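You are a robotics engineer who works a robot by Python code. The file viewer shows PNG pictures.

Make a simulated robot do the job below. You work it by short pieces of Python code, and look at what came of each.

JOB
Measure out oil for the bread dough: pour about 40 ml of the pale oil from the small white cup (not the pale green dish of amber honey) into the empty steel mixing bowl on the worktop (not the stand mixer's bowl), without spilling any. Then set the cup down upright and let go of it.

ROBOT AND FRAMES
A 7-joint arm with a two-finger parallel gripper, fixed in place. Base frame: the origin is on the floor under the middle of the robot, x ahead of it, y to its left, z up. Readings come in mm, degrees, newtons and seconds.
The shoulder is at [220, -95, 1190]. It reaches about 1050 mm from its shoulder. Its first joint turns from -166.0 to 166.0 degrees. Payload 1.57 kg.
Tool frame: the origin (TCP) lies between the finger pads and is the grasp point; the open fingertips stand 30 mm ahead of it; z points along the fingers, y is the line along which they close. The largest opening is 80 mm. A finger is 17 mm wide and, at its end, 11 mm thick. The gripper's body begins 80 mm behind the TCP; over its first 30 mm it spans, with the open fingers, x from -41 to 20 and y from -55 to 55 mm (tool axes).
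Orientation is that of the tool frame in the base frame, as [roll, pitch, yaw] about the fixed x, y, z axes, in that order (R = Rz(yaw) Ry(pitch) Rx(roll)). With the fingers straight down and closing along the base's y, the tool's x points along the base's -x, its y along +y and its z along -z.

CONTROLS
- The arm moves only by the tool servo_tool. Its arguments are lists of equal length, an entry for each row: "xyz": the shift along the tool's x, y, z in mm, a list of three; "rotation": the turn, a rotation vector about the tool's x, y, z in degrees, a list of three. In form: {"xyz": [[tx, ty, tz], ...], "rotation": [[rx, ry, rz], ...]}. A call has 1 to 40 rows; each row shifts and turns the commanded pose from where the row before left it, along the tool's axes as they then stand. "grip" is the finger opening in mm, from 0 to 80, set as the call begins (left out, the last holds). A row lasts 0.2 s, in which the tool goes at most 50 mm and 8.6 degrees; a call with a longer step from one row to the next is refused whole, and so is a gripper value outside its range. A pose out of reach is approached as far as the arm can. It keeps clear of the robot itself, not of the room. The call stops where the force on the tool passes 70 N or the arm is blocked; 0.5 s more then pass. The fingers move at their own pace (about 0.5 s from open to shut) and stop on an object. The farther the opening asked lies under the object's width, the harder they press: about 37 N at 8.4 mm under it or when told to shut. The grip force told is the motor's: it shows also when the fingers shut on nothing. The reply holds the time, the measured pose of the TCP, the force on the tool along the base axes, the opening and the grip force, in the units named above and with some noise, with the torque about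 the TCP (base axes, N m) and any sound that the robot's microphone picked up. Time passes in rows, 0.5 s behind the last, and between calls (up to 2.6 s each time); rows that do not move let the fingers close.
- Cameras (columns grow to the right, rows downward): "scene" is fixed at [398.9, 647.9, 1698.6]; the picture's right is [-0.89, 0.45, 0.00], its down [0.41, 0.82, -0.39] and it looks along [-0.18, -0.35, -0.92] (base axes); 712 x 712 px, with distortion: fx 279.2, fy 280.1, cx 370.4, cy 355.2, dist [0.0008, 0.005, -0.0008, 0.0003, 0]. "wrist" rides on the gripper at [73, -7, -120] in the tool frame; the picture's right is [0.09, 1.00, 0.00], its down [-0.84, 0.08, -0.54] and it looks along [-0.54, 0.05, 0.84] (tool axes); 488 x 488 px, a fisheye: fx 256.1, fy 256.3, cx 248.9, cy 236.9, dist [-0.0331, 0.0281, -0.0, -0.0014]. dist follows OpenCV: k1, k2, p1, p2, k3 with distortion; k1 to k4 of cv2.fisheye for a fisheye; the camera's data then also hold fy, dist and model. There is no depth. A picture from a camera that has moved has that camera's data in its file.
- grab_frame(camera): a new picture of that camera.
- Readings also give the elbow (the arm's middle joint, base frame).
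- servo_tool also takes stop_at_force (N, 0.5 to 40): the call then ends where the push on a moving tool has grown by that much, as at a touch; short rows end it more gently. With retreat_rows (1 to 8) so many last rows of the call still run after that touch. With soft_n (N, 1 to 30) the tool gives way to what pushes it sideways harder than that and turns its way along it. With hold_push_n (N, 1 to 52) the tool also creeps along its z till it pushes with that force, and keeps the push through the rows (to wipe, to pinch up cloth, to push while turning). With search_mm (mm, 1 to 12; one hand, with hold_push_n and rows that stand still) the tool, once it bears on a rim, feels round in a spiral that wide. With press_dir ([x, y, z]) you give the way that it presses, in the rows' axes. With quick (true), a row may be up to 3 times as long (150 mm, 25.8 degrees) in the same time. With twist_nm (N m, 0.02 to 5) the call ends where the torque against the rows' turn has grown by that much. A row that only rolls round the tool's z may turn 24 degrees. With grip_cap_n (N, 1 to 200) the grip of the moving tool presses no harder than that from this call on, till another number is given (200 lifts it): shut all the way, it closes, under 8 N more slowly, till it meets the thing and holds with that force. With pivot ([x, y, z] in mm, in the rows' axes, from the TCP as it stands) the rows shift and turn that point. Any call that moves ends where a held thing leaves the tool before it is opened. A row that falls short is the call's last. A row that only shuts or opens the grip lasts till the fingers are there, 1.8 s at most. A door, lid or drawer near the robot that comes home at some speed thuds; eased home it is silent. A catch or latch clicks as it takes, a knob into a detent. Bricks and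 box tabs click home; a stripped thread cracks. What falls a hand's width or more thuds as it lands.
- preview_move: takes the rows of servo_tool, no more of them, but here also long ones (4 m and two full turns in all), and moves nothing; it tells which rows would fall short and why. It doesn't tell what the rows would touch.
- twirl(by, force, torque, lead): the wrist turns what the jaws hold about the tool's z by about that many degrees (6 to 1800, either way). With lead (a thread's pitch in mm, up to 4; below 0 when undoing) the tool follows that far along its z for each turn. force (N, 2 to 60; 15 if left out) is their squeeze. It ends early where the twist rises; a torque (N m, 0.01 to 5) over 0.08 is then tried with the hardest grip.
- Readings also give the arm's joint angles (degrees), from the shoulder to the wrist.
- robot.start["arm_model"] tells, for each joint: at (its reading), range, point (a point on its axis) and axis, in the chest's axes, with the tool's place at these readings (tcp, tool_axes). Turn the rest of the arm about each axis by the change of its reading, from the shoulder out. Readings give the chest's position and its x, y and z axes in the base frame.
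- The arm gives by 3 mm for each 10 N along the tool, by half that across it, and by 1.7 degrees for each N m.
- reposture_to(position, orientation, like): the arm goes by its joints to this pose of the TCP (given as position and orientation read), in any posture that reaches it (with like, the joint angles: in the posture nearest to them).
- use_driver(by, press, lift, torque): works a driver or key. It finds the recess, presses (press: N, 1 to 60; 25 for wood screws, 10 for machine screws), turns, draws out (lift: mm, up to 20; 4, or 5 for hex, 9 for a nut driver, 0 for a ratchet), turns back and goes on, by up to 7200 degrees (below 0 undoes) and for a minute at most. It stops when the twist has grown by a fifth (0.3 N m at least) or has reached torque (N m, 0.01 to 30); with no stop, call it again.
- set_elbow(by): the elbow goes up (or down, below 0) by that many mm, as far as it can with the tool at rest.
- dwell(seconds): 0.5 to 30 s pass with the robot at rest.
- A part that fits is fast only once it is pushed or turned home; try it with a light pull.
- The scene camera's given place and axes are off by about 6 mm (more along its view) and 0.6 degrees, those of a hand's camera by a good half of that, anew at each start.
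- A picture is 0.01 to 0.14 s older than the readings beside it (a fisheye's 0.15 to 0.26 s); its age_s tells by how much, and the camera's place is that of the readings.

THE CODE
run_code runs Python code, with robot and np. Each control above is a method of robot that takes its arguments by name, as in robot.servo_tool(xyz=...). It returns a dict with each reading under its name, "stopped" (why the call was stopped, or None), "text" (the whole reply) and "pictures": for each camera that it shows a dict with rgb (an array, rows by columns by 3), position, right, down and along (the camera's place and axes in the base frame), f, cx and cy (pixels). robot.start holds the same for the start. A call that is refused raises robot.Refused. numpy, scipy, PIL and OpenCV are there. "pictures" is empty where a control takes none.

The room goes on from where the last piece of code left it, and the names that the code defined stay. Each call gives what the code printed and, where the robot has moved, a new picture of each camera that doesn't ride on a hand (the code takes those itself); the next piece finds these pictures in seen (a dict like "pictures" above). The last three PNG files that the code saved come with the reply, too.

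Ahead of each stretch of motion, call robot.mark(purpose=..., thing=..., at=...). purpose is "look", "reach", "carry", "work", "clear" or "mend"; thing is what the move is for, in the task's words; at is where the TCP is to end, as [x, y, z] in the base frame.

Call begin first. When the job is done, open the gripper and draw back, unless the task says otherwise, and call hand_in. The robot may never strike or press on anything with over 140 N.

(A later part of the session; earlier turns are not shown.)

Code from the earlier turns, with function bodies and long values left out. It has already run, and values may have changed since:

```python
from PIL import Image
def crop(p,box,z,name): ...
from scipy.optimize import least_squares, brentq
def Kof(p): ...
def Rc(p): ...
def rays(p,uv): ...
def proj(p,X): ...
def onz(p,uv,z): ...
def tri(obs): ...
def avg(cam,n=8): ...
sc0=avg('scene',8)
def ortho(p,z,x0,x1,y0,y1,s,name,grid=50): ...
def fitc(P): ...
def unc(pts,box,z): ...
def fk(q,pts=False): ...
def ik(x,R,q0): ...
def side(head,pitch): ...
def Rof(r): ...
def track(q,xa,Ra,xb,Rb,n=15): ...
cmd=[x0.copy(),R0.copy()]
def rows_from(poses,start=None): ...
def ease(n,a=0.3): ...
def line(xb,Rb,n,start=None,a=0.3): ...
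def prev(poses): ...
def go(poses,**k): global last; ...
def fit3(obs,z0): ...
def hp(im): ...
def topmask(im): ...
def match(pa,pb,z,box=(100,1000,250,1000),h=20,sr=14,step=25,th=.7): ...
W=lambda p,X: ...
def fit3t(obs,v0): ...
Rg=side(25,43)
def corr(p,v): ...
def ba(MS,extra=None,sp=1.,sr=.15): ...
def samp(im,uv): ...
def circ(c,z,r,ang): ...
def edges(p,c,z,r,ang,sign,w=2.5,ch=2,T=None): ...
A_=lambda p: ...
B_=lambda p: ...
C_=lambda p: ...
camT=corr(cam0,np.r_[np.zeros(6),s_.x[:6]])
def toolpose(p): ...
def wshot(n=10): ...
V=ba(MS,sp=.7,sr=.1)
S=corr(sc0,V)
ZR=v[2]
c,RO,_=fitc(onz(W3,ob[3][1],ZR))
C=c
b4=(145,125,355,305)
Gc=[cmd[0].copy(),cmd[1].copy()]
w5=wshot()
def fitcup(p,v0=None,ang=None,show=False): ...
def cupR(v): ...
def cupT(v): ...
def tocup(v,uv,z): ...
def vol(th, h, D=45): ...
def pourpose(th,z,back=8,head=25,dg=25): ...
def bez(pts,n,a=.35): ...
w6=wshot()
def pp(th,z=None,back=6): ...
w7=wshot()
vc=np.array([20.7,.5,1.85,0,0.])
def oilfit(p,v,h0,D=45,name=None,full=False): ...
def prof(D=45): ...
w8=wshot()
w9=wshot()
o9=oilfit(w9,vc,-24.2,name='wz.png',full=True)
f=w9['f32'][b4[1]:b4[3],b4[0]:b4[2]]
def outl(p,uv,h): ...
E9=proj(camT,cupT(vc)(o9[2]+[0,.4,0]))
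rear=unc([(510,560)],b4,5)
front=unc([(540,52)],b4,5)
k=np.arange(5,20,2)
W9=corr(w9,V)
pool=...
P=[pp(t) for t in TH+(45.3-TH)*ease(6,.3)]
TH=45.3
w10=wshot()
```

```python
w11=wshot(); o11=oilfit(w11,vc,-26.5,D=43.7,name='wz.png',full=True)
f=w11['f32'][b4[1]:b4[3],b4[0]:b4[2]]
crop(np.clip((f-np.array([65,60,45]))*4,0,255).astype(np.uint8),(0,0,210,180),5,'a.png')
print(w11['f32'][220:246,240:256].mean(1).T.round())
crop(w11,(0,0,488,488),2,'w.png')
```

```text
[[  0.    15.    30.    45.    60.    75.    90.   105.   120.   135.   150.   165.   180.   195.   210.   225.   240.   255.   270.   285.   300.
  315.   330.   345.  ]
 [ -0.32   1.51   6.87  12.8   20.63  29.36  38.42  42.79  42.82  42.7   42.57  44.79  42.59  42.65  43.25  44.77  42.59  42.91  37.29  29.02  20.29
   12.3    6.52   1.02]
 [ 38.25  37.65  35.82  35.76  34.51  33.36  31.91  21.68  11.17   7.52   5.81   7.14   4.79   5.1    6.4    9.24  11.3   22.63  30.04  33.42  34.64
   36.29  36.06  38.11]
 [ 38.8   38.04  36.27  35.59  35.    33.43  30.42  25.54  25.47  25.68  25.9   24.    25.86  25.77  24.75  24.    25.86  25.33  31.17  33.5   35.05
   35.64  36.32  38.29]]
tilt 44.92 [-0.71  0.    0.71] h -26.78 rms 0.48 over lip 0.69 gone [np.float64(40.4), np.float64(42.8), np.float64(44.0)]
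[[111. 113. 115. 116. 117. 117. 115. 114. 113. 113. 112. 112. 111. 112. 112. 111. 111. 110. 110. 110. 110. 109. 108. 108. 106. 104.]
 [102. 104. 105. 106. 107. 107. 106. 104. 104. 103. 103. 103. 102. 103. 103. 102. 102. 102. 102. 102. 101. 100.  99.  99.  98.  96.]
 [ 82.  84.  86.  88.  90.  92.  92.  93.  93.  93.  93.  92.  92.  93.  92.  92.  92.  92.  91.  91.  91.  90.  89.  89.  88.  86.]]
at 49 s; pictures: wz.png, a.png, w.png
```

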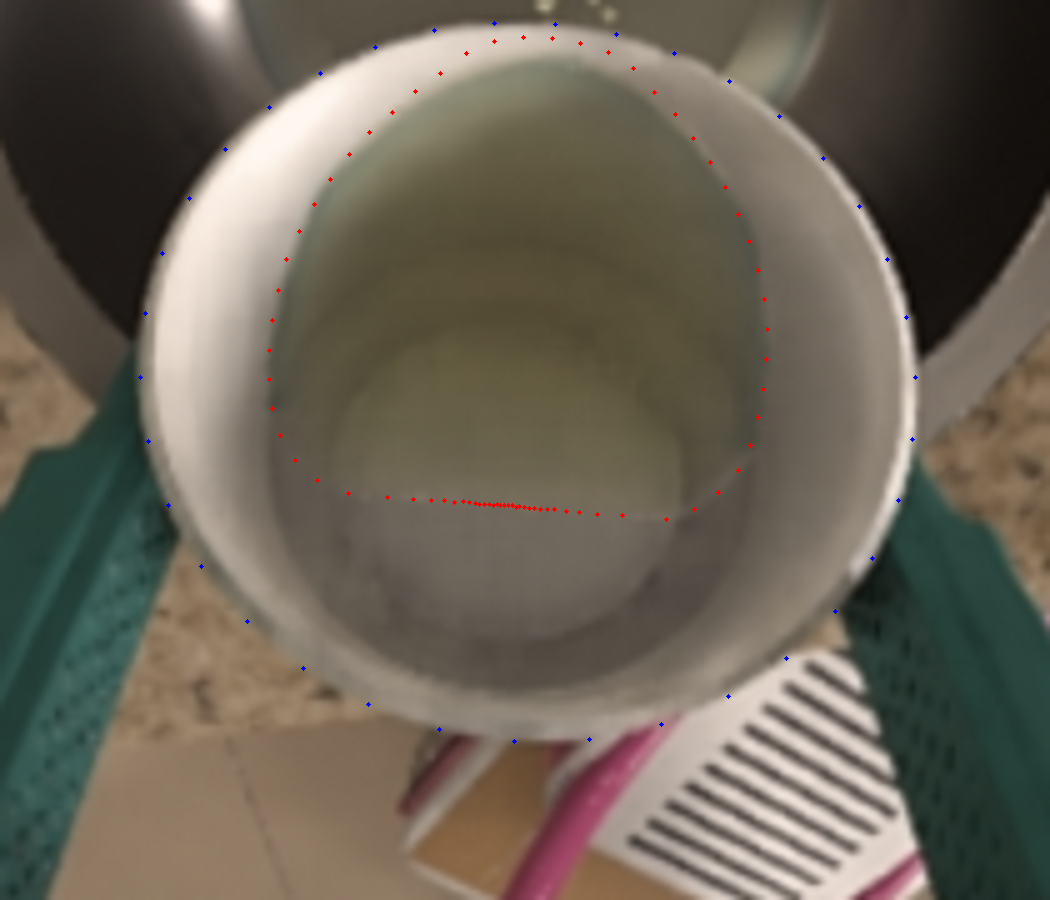

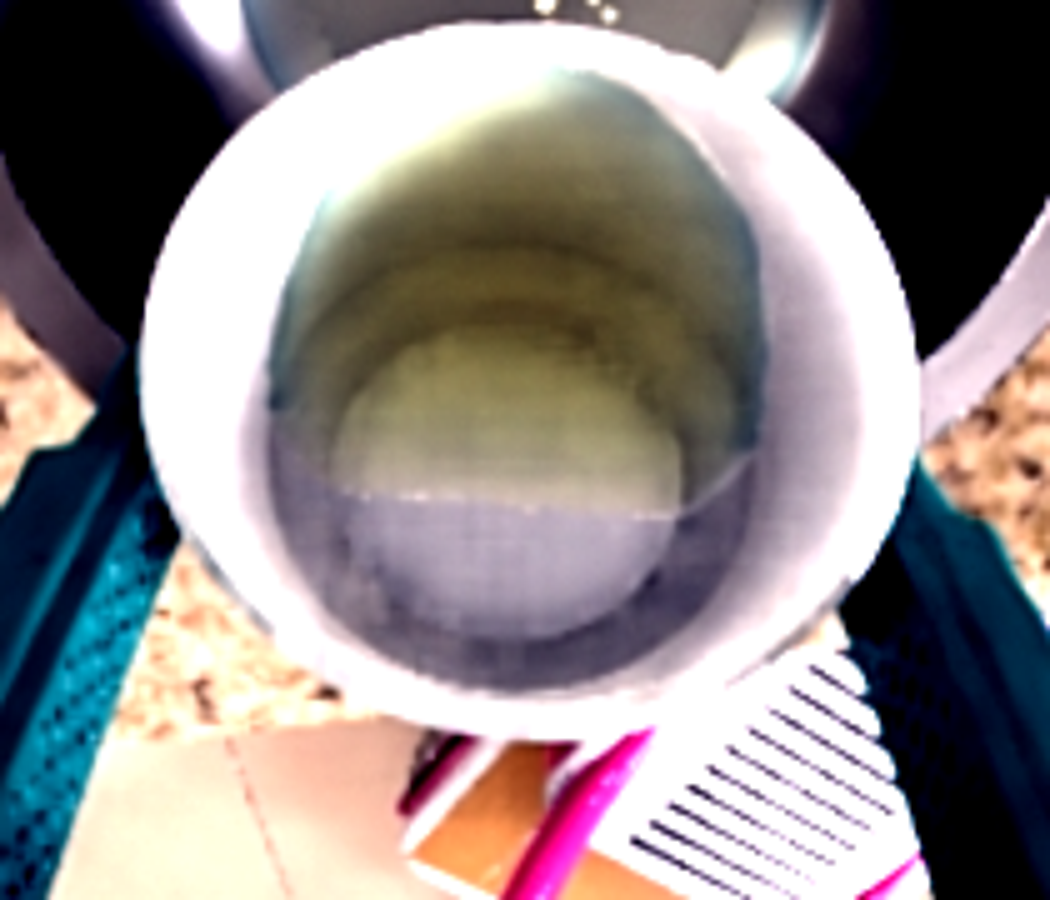

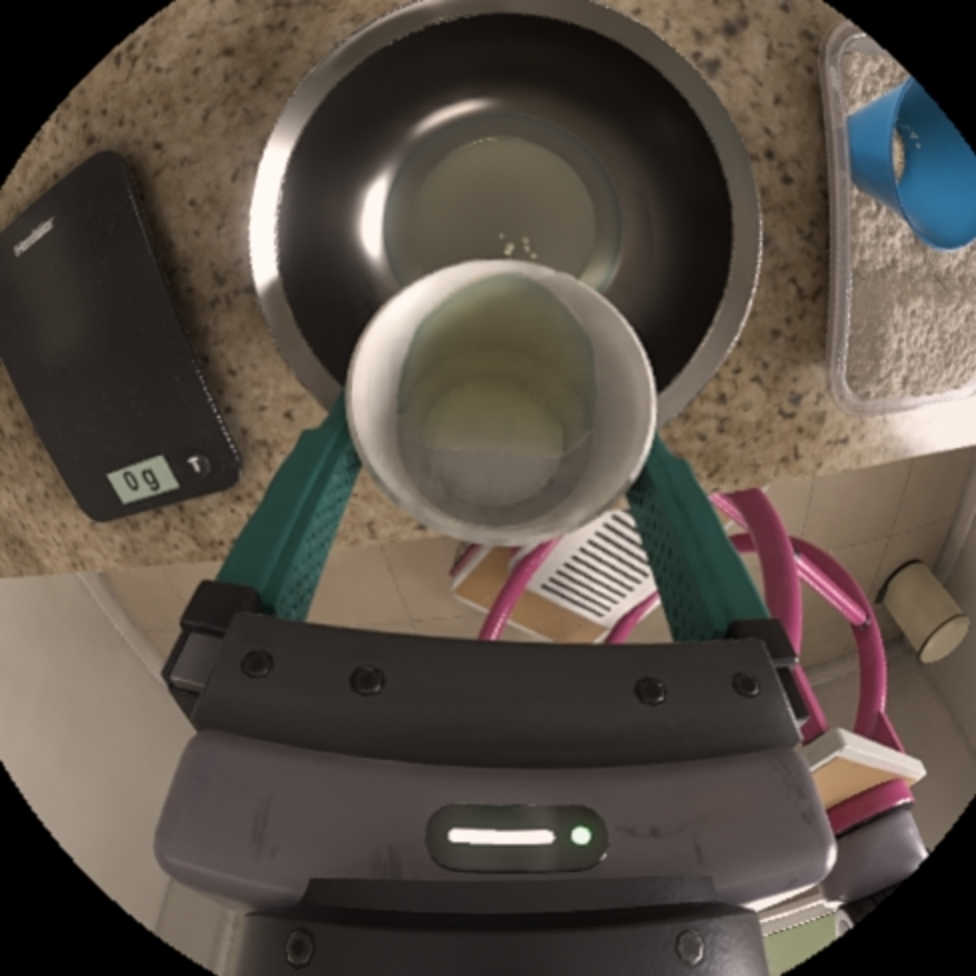

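```python
robot.mark(purpose='work',thing='tip the small white cup back upright over the steel mixing bowl',at=pp(0)[0].round().tolist())
P=[pp(t) for t in TH*(1-ease(15,.3))]
go(P+[P[-1]]*5); TH=0
w12=wshot(); o12=oilfit(w12,vc,-31.5,D=43.7,name='wz.png',full=True)
oilfit(w6,vc,-20.3)
q=dict(camT)
for p,z,r_ in ((w6,-20.3,35),(w12,-31.5,33)):
    q['f32']=p['f32']; eo,_=edges(q,[0,.4],z,r_,np.arange(0,360,6),1,w=3,ch=0,T=cupT(vc))
    zz=brentq(lambda z:fitc(tocup(vc,eo,z))[0][0],-45,-10); print(zz,fitc(tocup(vc,eo,zz)))
crop(w12,(0,0,488,488),2,'w.png')
sc9=avg('scene',6); crop(sc9,(285,425,435,575),6,'c.png')
```

```text
time: 53.4
position: [404.6, 647.8, 1045.2]
orientation: [180.0, -46.9, 30.1]
wrist_force: [-0.2, 0.5, -1.6]
mean force: [0.02, 0.09, -1.56]
wrist_torque: [0.03, 0.02, 0.04]
grip_width: 77.2
grip_force: 17.6
joint angles: [-62.3, 56.6, 40.0, 84.8, 104.2, -74.0, 135.6]
elbow: [374.5, 255.5, 1405.0]
joints allow a turn about the tool's z of: [40.0, -310.0]
chest position: [221.7, 1.5, 1190.5]
chest axes: [[1.0, 0.0, -0.0008], [0.0, 1.0, -0.001], [0.0008, 0.001, 1.0]]
err [-0.28 -0.6  -0.86] [-0.05  0.09  0.1 ]
[[  0.    15.    30.    45.    60.    75.    90.   105.   120.   135.   150.   165.   180.   195.   210.   225.   240.   255.   270.   285.   300.
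  315.   330.   345.  ]
 [ 30.52  30.54  30.55  30.54  30.53  30.51  30.48  30.45  30.41  30.37  30.33  30.3   30.27  30.26  30.25  30.25  30.26  30.28  30.31  30.35  30.39
   30.43  30.46  30.49]
 [ 32.76  33.01  33.06  32.99  33.14  32.96  33.09  33.11  33.15  33.96  33.94  33.66  33.67  33.37  33.55  33.61  33.68  33.83  33.32  33.62  33.51
   33.42  33.41  33.31]
 [ 33.2   33.19  33.19  33.19  33.19  33.2   33.2   33.21  33.22  33.23  33.23  33.24  33.25  33.25  33.25  33.25  33.25  33.24  33.24  33.23  33.22
   33.21  33.21  33.2 ]]
tilt 0.26 [0. 0. 1.] h -30.4 rms 0.26 over lip -30.22 gone [np.float64(37.0), np.float64(37.0), np.float64(37.0)]
tilt 0.23 [0. 0. 1.] h -20.17 rms 0.24 over lip -20.02 gone [np.float64(-0.5), np.float64(-0.5), np.float64(-0.5)]
-20.39263997548739 (array([-0.  ,  0.13]), np.float64(35.1229288263404), np.float64(0.13447054646880377))
-31.32374397825386 (array([0.  , 0.12]), np.float64(33.57164790771658), np.float64(0.2704941580153414))
at 53 s; pictures: scene, wz.png, w.png, c.png
```

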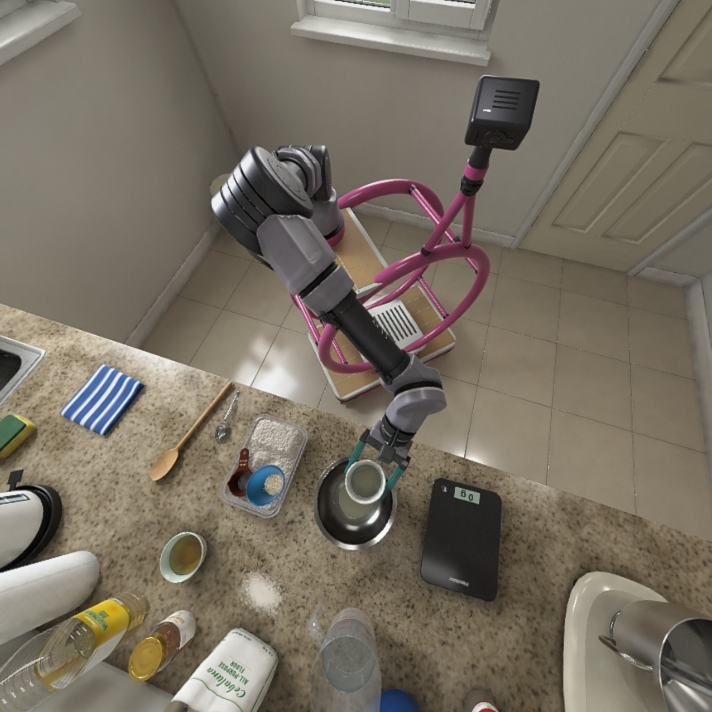

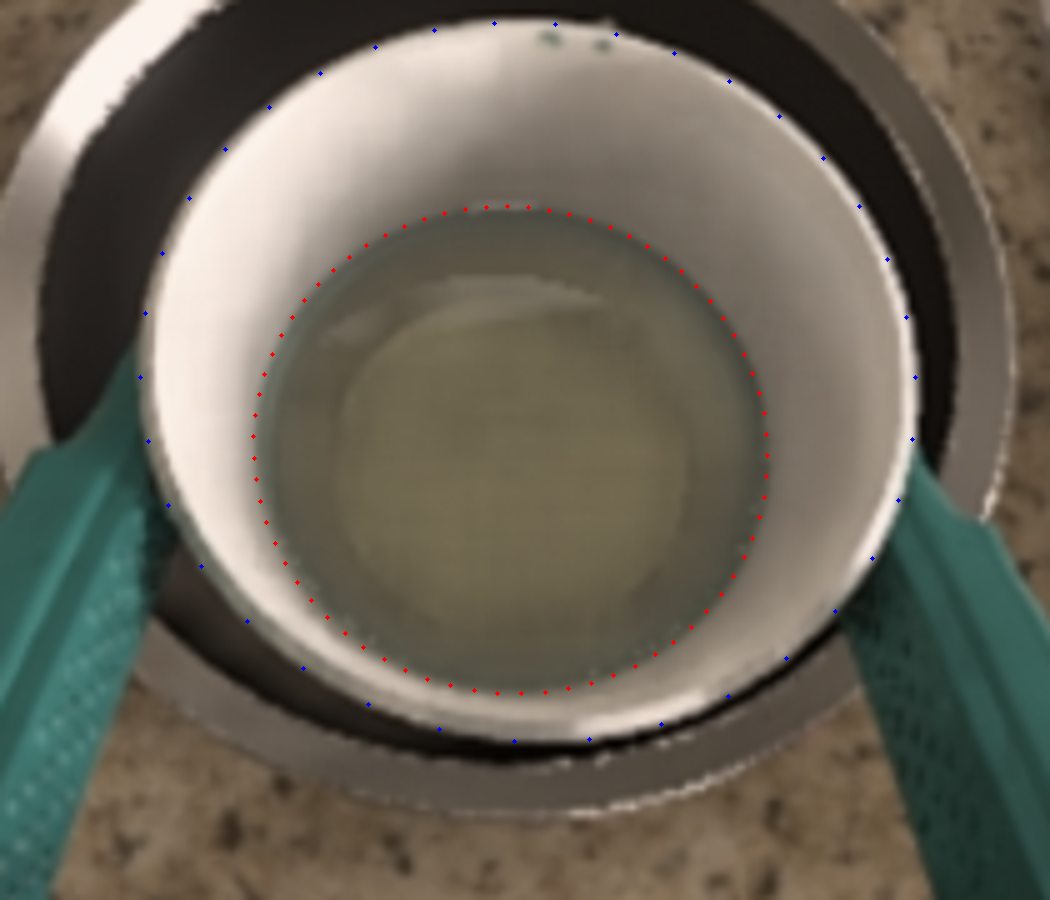

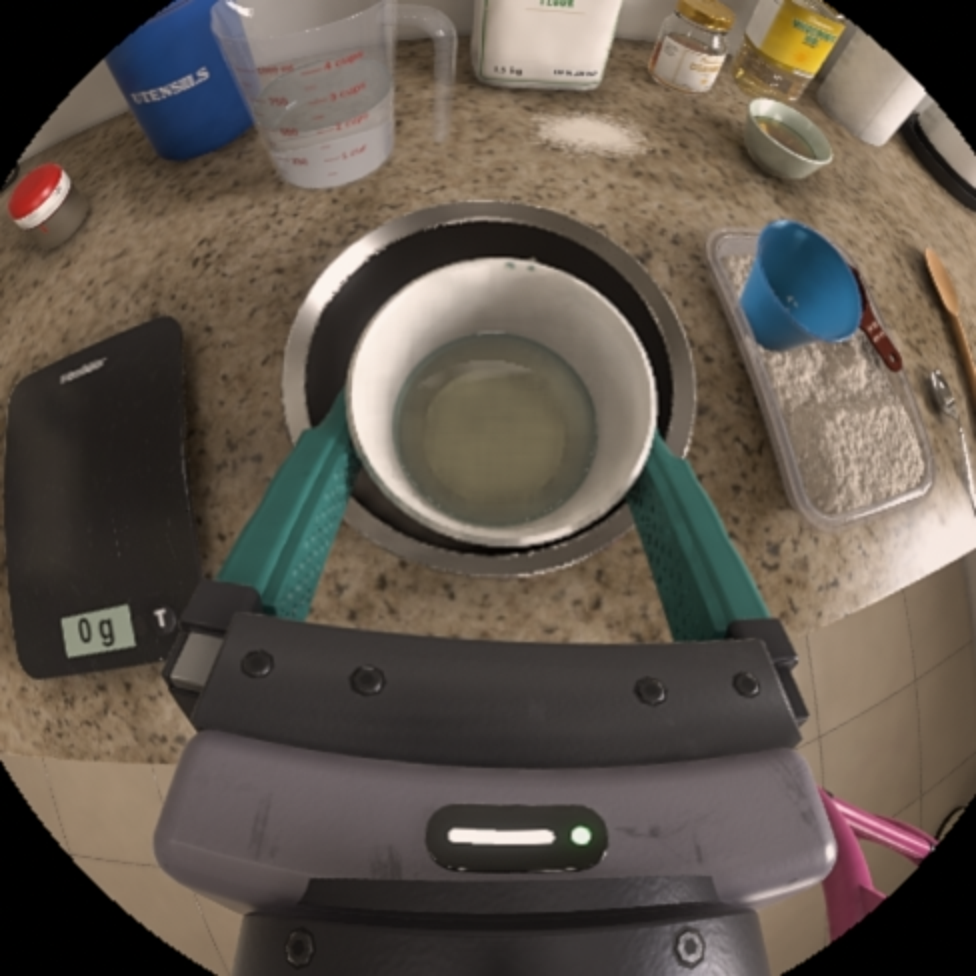

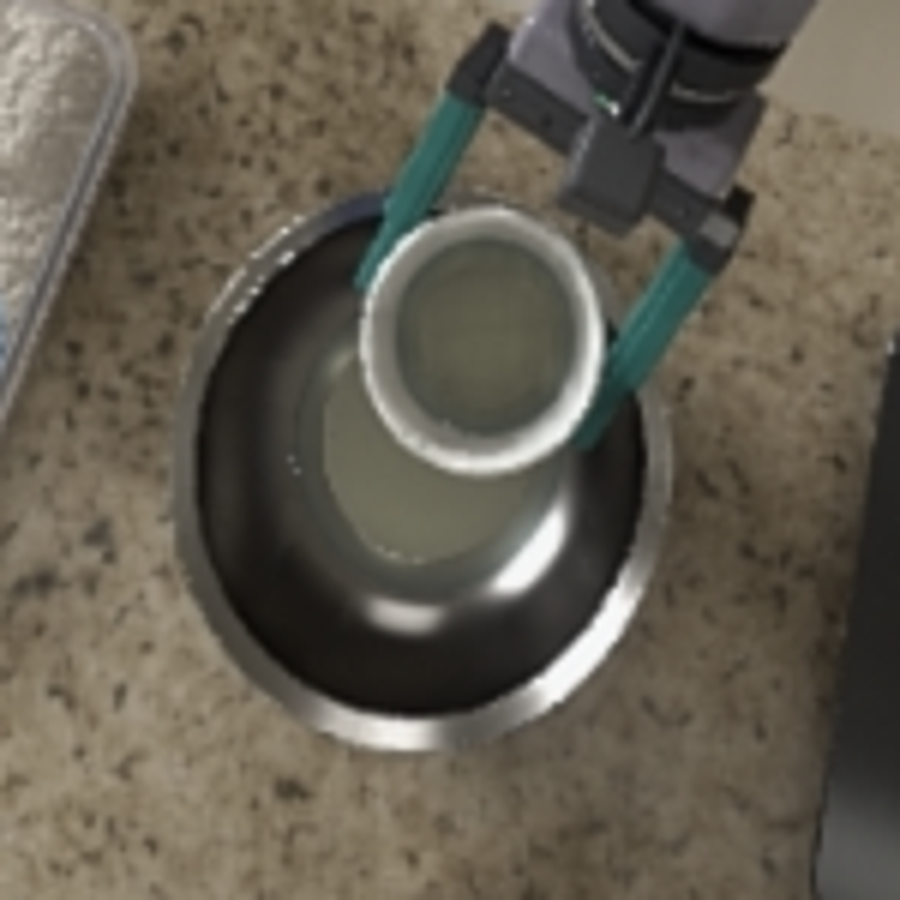

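```python
robot.mark(purpose='carry',thing='small white cup, back to its place on the worktop',at=Gc[0].round().tolist())
g=Gc[0]; n=22
X=bez([cmd[0],g+[-60,-3,105],g+[0,0,115],g+[0,0,100],g+[0,0,8]],n,.35)
Rs=[p[1] for p in line(g,Rg,15)]+[Rg]*(n-15)
P=list(zip(X,Rs)); print(X[8:]); prev(P)
assert all(x[2]>1030 for x in X if x[0]<690)
go(P)
P=line(g+[0,0,-1.5],Rg,6,a=.3)
go(P+[P[-1]]*3,stop_at_force=3)
w13=wshot(); crop(w13,(0,0,488,488),2,'w.png'); print(fitcup(w13,vc)); print(toolpose(corr(w13,V))[0],toolpose(corr(w5,V))[0])
```

```text
[[ 553.02  657.19 1047.58]
 [ 581.75  658.88 1047.99]
 [ 610.49  660.55 1048.3 ]
 [ 639.23  662.21 1048.34]
 [ 667.95  663.86 1047.68]
 [ 696.57  665.48 1045.13]
 [ 722.97  666.95 1036.44]
 [ 736.75  667.7  1017.08]
 [ 740.12  667.88  996.84]
 [ 740.88  667.92  980.04]
 [ 741.04  667.93  966.95]
 [ 741.06  667.93  957.61]
 [ 741.06  667.93  952.  ]
 [ 741.06  667.93  950.13]]
max step 28.8 0.5
every row is in reach
time: 58.2
position: [740.2, 668.6, 950.2]
orientation: [179.9, -46.6, 25.4]
wrist_force: [-0.3, 0.0, -1.4]
wrist_torque: [0.02, 0.02, 0.03]
grip_width: 77.2
grip_force: 18.1
joint angles: [-48.4, 79.8, 40.1, 44.7, 98.4, -55.1, 98.0]
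elbow: [489.5, 248.7, 1237.2]
joints allow a turn about the tool's z of: [70.0, -270.0]
chest position: [222.0, 1.6, 1190.4]
chest axes: [[1.0, 0.0, -0.001], [0.0, 1.0, -0.0011], [0.001, 0.0011, 1.0]]
err [-0.86  0.67  0.07] [-0.23  0.33  0.33]
time: 59.9
position: [739.8, 668.2, 943.0]
orientation: [179.9, -46.7, 25.3]
wrist_force: [-0.9, -0.4, -0.2]
wrist_torque: [0.04, 0.01, -0.02]
grip_width: 77.2
grip_force: 17.7
joint angles: [-48.6, 80.5, 39.7, 44.3, 97.9, -54.6, 98.3]
elbow: [487.0, 248.4, 1228.4]
joints allow a turn about the tool's z of: [70.0, -270.0]
chest position: [222.0, 1.4, 1190.4]
chest axes: [[1.0, 0.0, -0.001], [0.0, 1.0, -0.001], [0.001, 0.001, 1.0]]
stopped in row 6: the force on the tool changed by as much as was asked; the commanded pose now lies on the row's line, as far along as the tool got
err [-1.26  0.27  2.37] [-0.19  0.24  0.23]
(array([20.19,  0.79,  2.54, -0.75, -1.02]), np.float64(0.08361617861675086))
[741.1  665.81 944.27] [740.32 666.73 944.18]
at 60 s; pictures: scene, w.png
```

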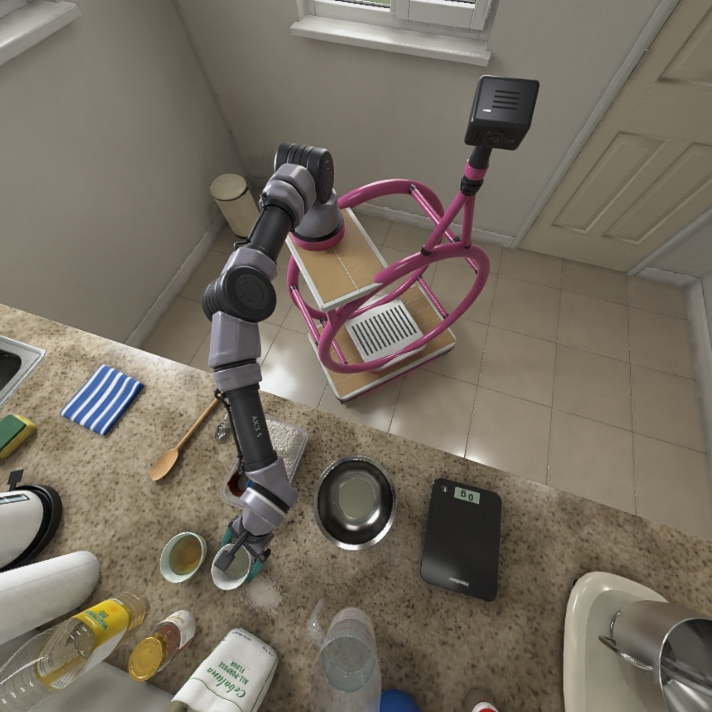

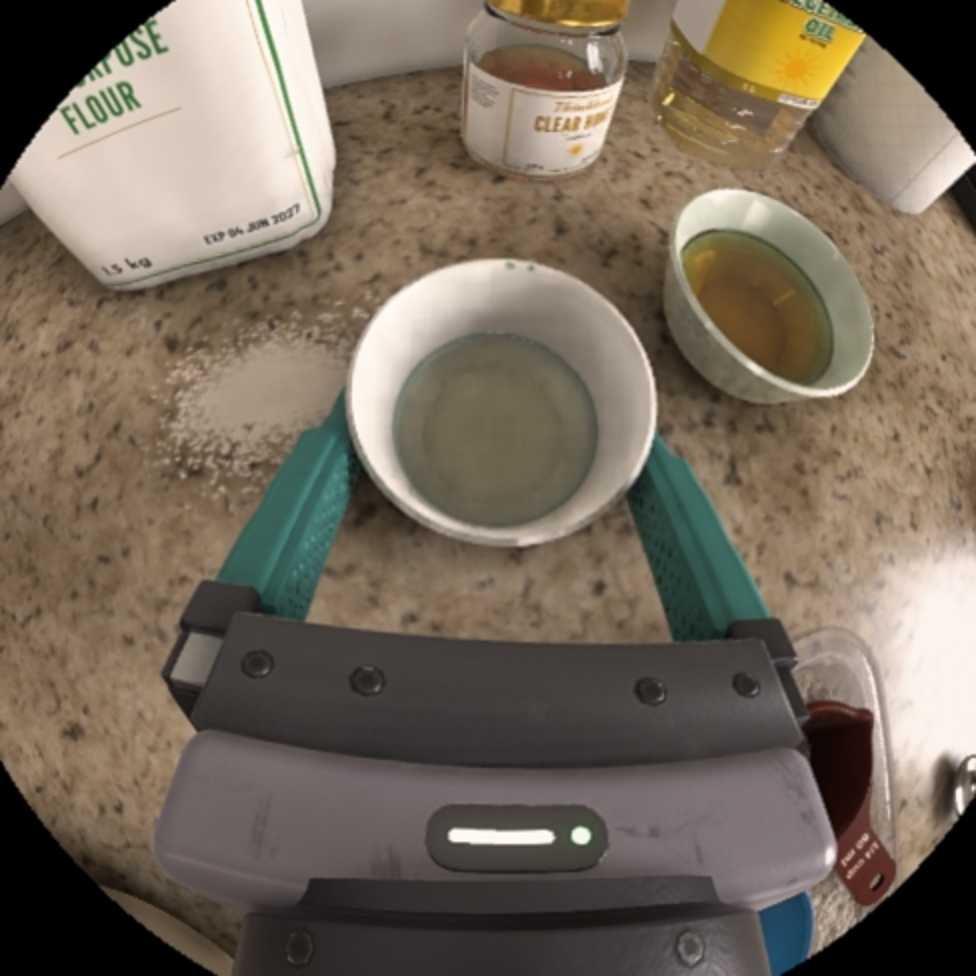

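```python
x,R=cmd[0].copy(),cmd[1].copy(); end=x-110*R[:,2]+[0,0,55]
robot.mark(purpose='clear',thing='small white cup',at=end.round().tolist())
P=[(x,R)]*4+[(p,R) for p in bez([x,x-55*R[:,2],x-70*R[:,2],x-95*R[:,2],end],12,.45)]
go(P+[P[-1]]*2,grip=80)
w14=wshot(); crop(w14,(0,0,488,488),2,'w.png')
sc10=avg('scene',8)
Image.fromarray(np.hstack([np.array(Image.fromarray(p['rgb']).crop((140,400,420,660)).resize((700,650),Image.BICUBIC)) for p in (sc0,sc10)])).save('c.png')
S10=corr(sc10,V); e,_=edges(S10,C,ZR,RO,np.arange(-60,120,5),-1,w=1.5); print(fitc(onz(S10,e,ZR)),C)
for p,z,r_ in ((w5,-20.3,35),(w13,-31,33.3)):
    v,_=fitcup(p,vc); q['f32']=p['f32']; eo,_=edges(q,[0,.4],z,r_,np.arange(0,360,6),1,w=3,ch=0,T=cupT(v))
    zz=brentq(lambda z:fitc(tocup(v,eo,z))[0][0],-45,-10); print(zz,fitc(tocup(v,eo,zz)),vol(0,zz,43.7))
```

```text
time: 63.7
position: [667.5, 632.4, 1071.9]
orientation: [179.8, -46.6, 25.4]
wrist_force: [-0.2, 1.3, 0.0]
mean force: [-0.29, -0.07, 0.13]
wrist_torque: [0.01, 0.03, 0.0]
grip_width: 80.0
grip_force: 0.1
joint angles: [-45.7, 60.9, 39.7, 68.8, 103.1, -61.3, 109.7]
elbow: [479.0, 208.7, 1373.6]
joints allow a turn about the tool's z of: [60.0, -280.0]
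chest position: [221.9, 1.3, 1190.4]
chest axes: [[1.0, 0.0, -0.0009], [0.0, 1.0, -0.0009], [0.0009, 0.0009, 1.0]]
err [ 0.16 -1.76 -1.54] [-0.1   0.06  0.03]
(array([756.09, 671.19]), np.float64(42.208930594165835), np.float64(0.25753441732325066)) [756.49 673.09]
-20.2477169984786 (array([-0.  ,  0.49]), np.float64(35.048783096624696), np.float64(0.14498805937515838)) 76.14646554921345
-32.470939169400104 (array([0. , 0.7]), np.float64(33.92346677677602), np.float64(0.2108783061119723)) 31.818306101078047
at 64 s; pictures: scene, w.png, c.png
```

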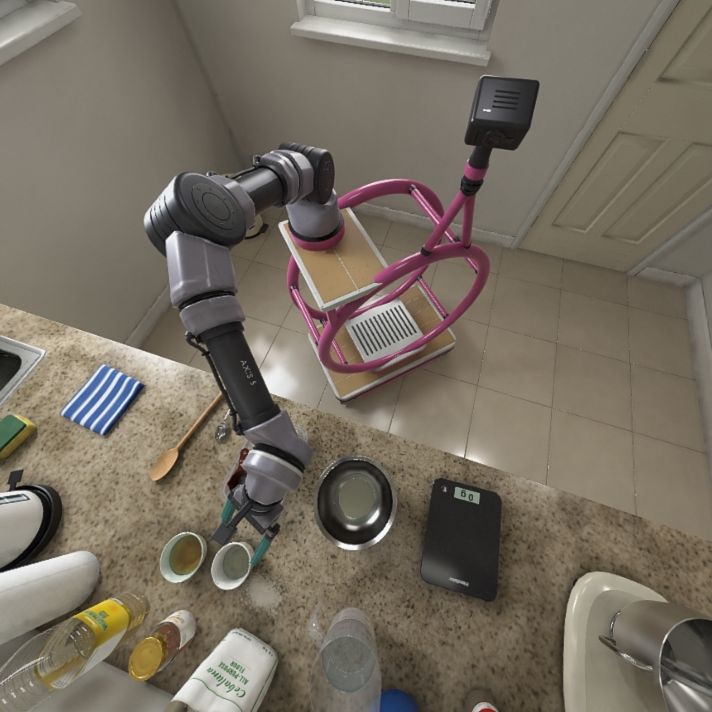

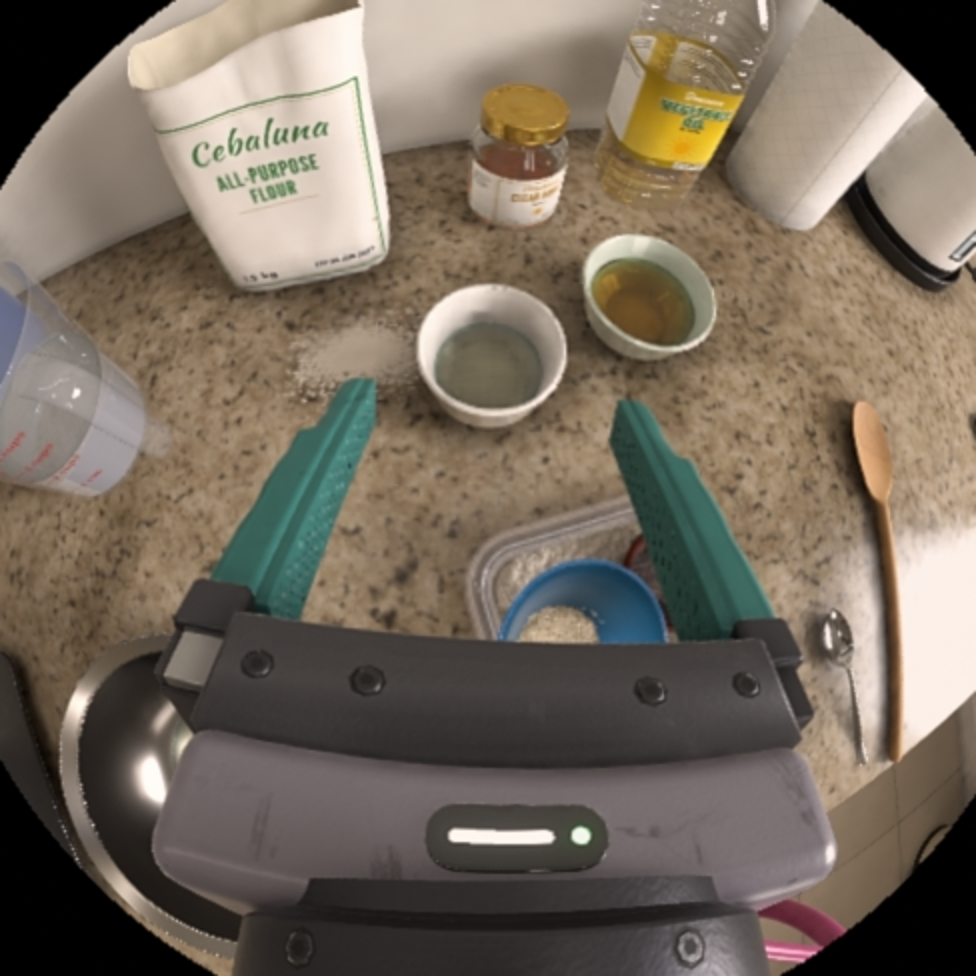

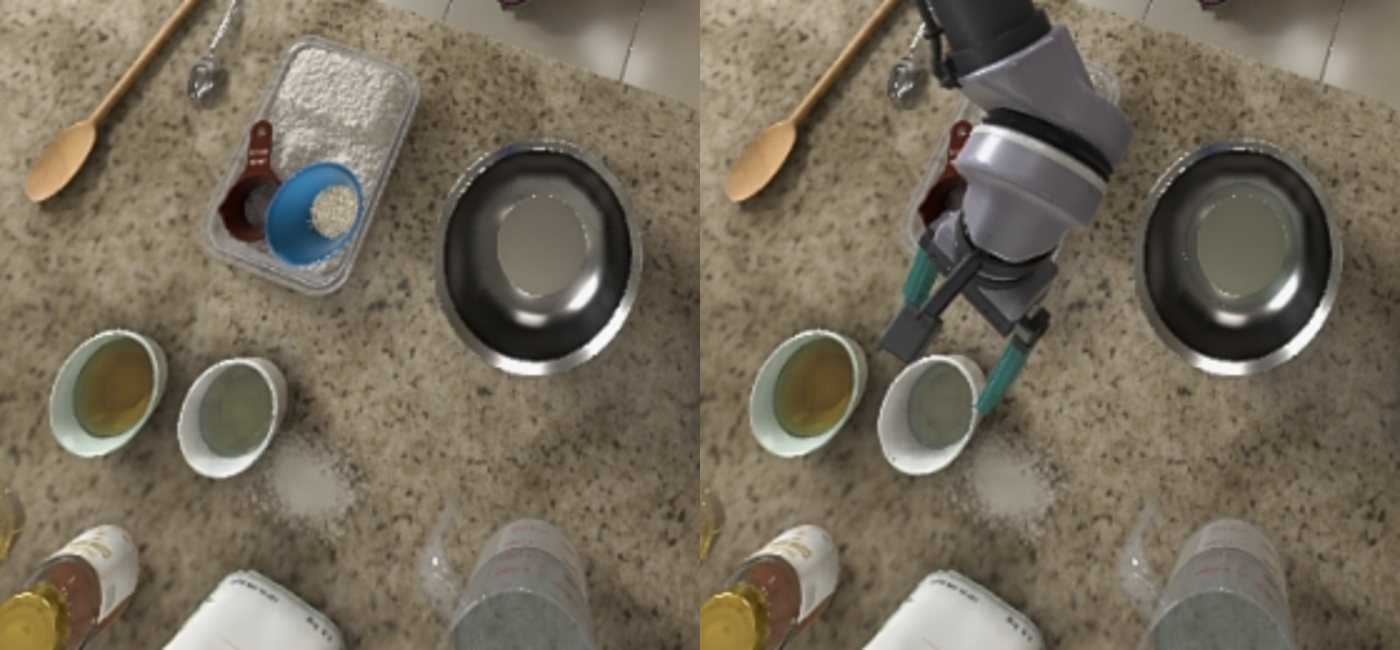

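Request:
hand_in()

```text
Handed in.
```

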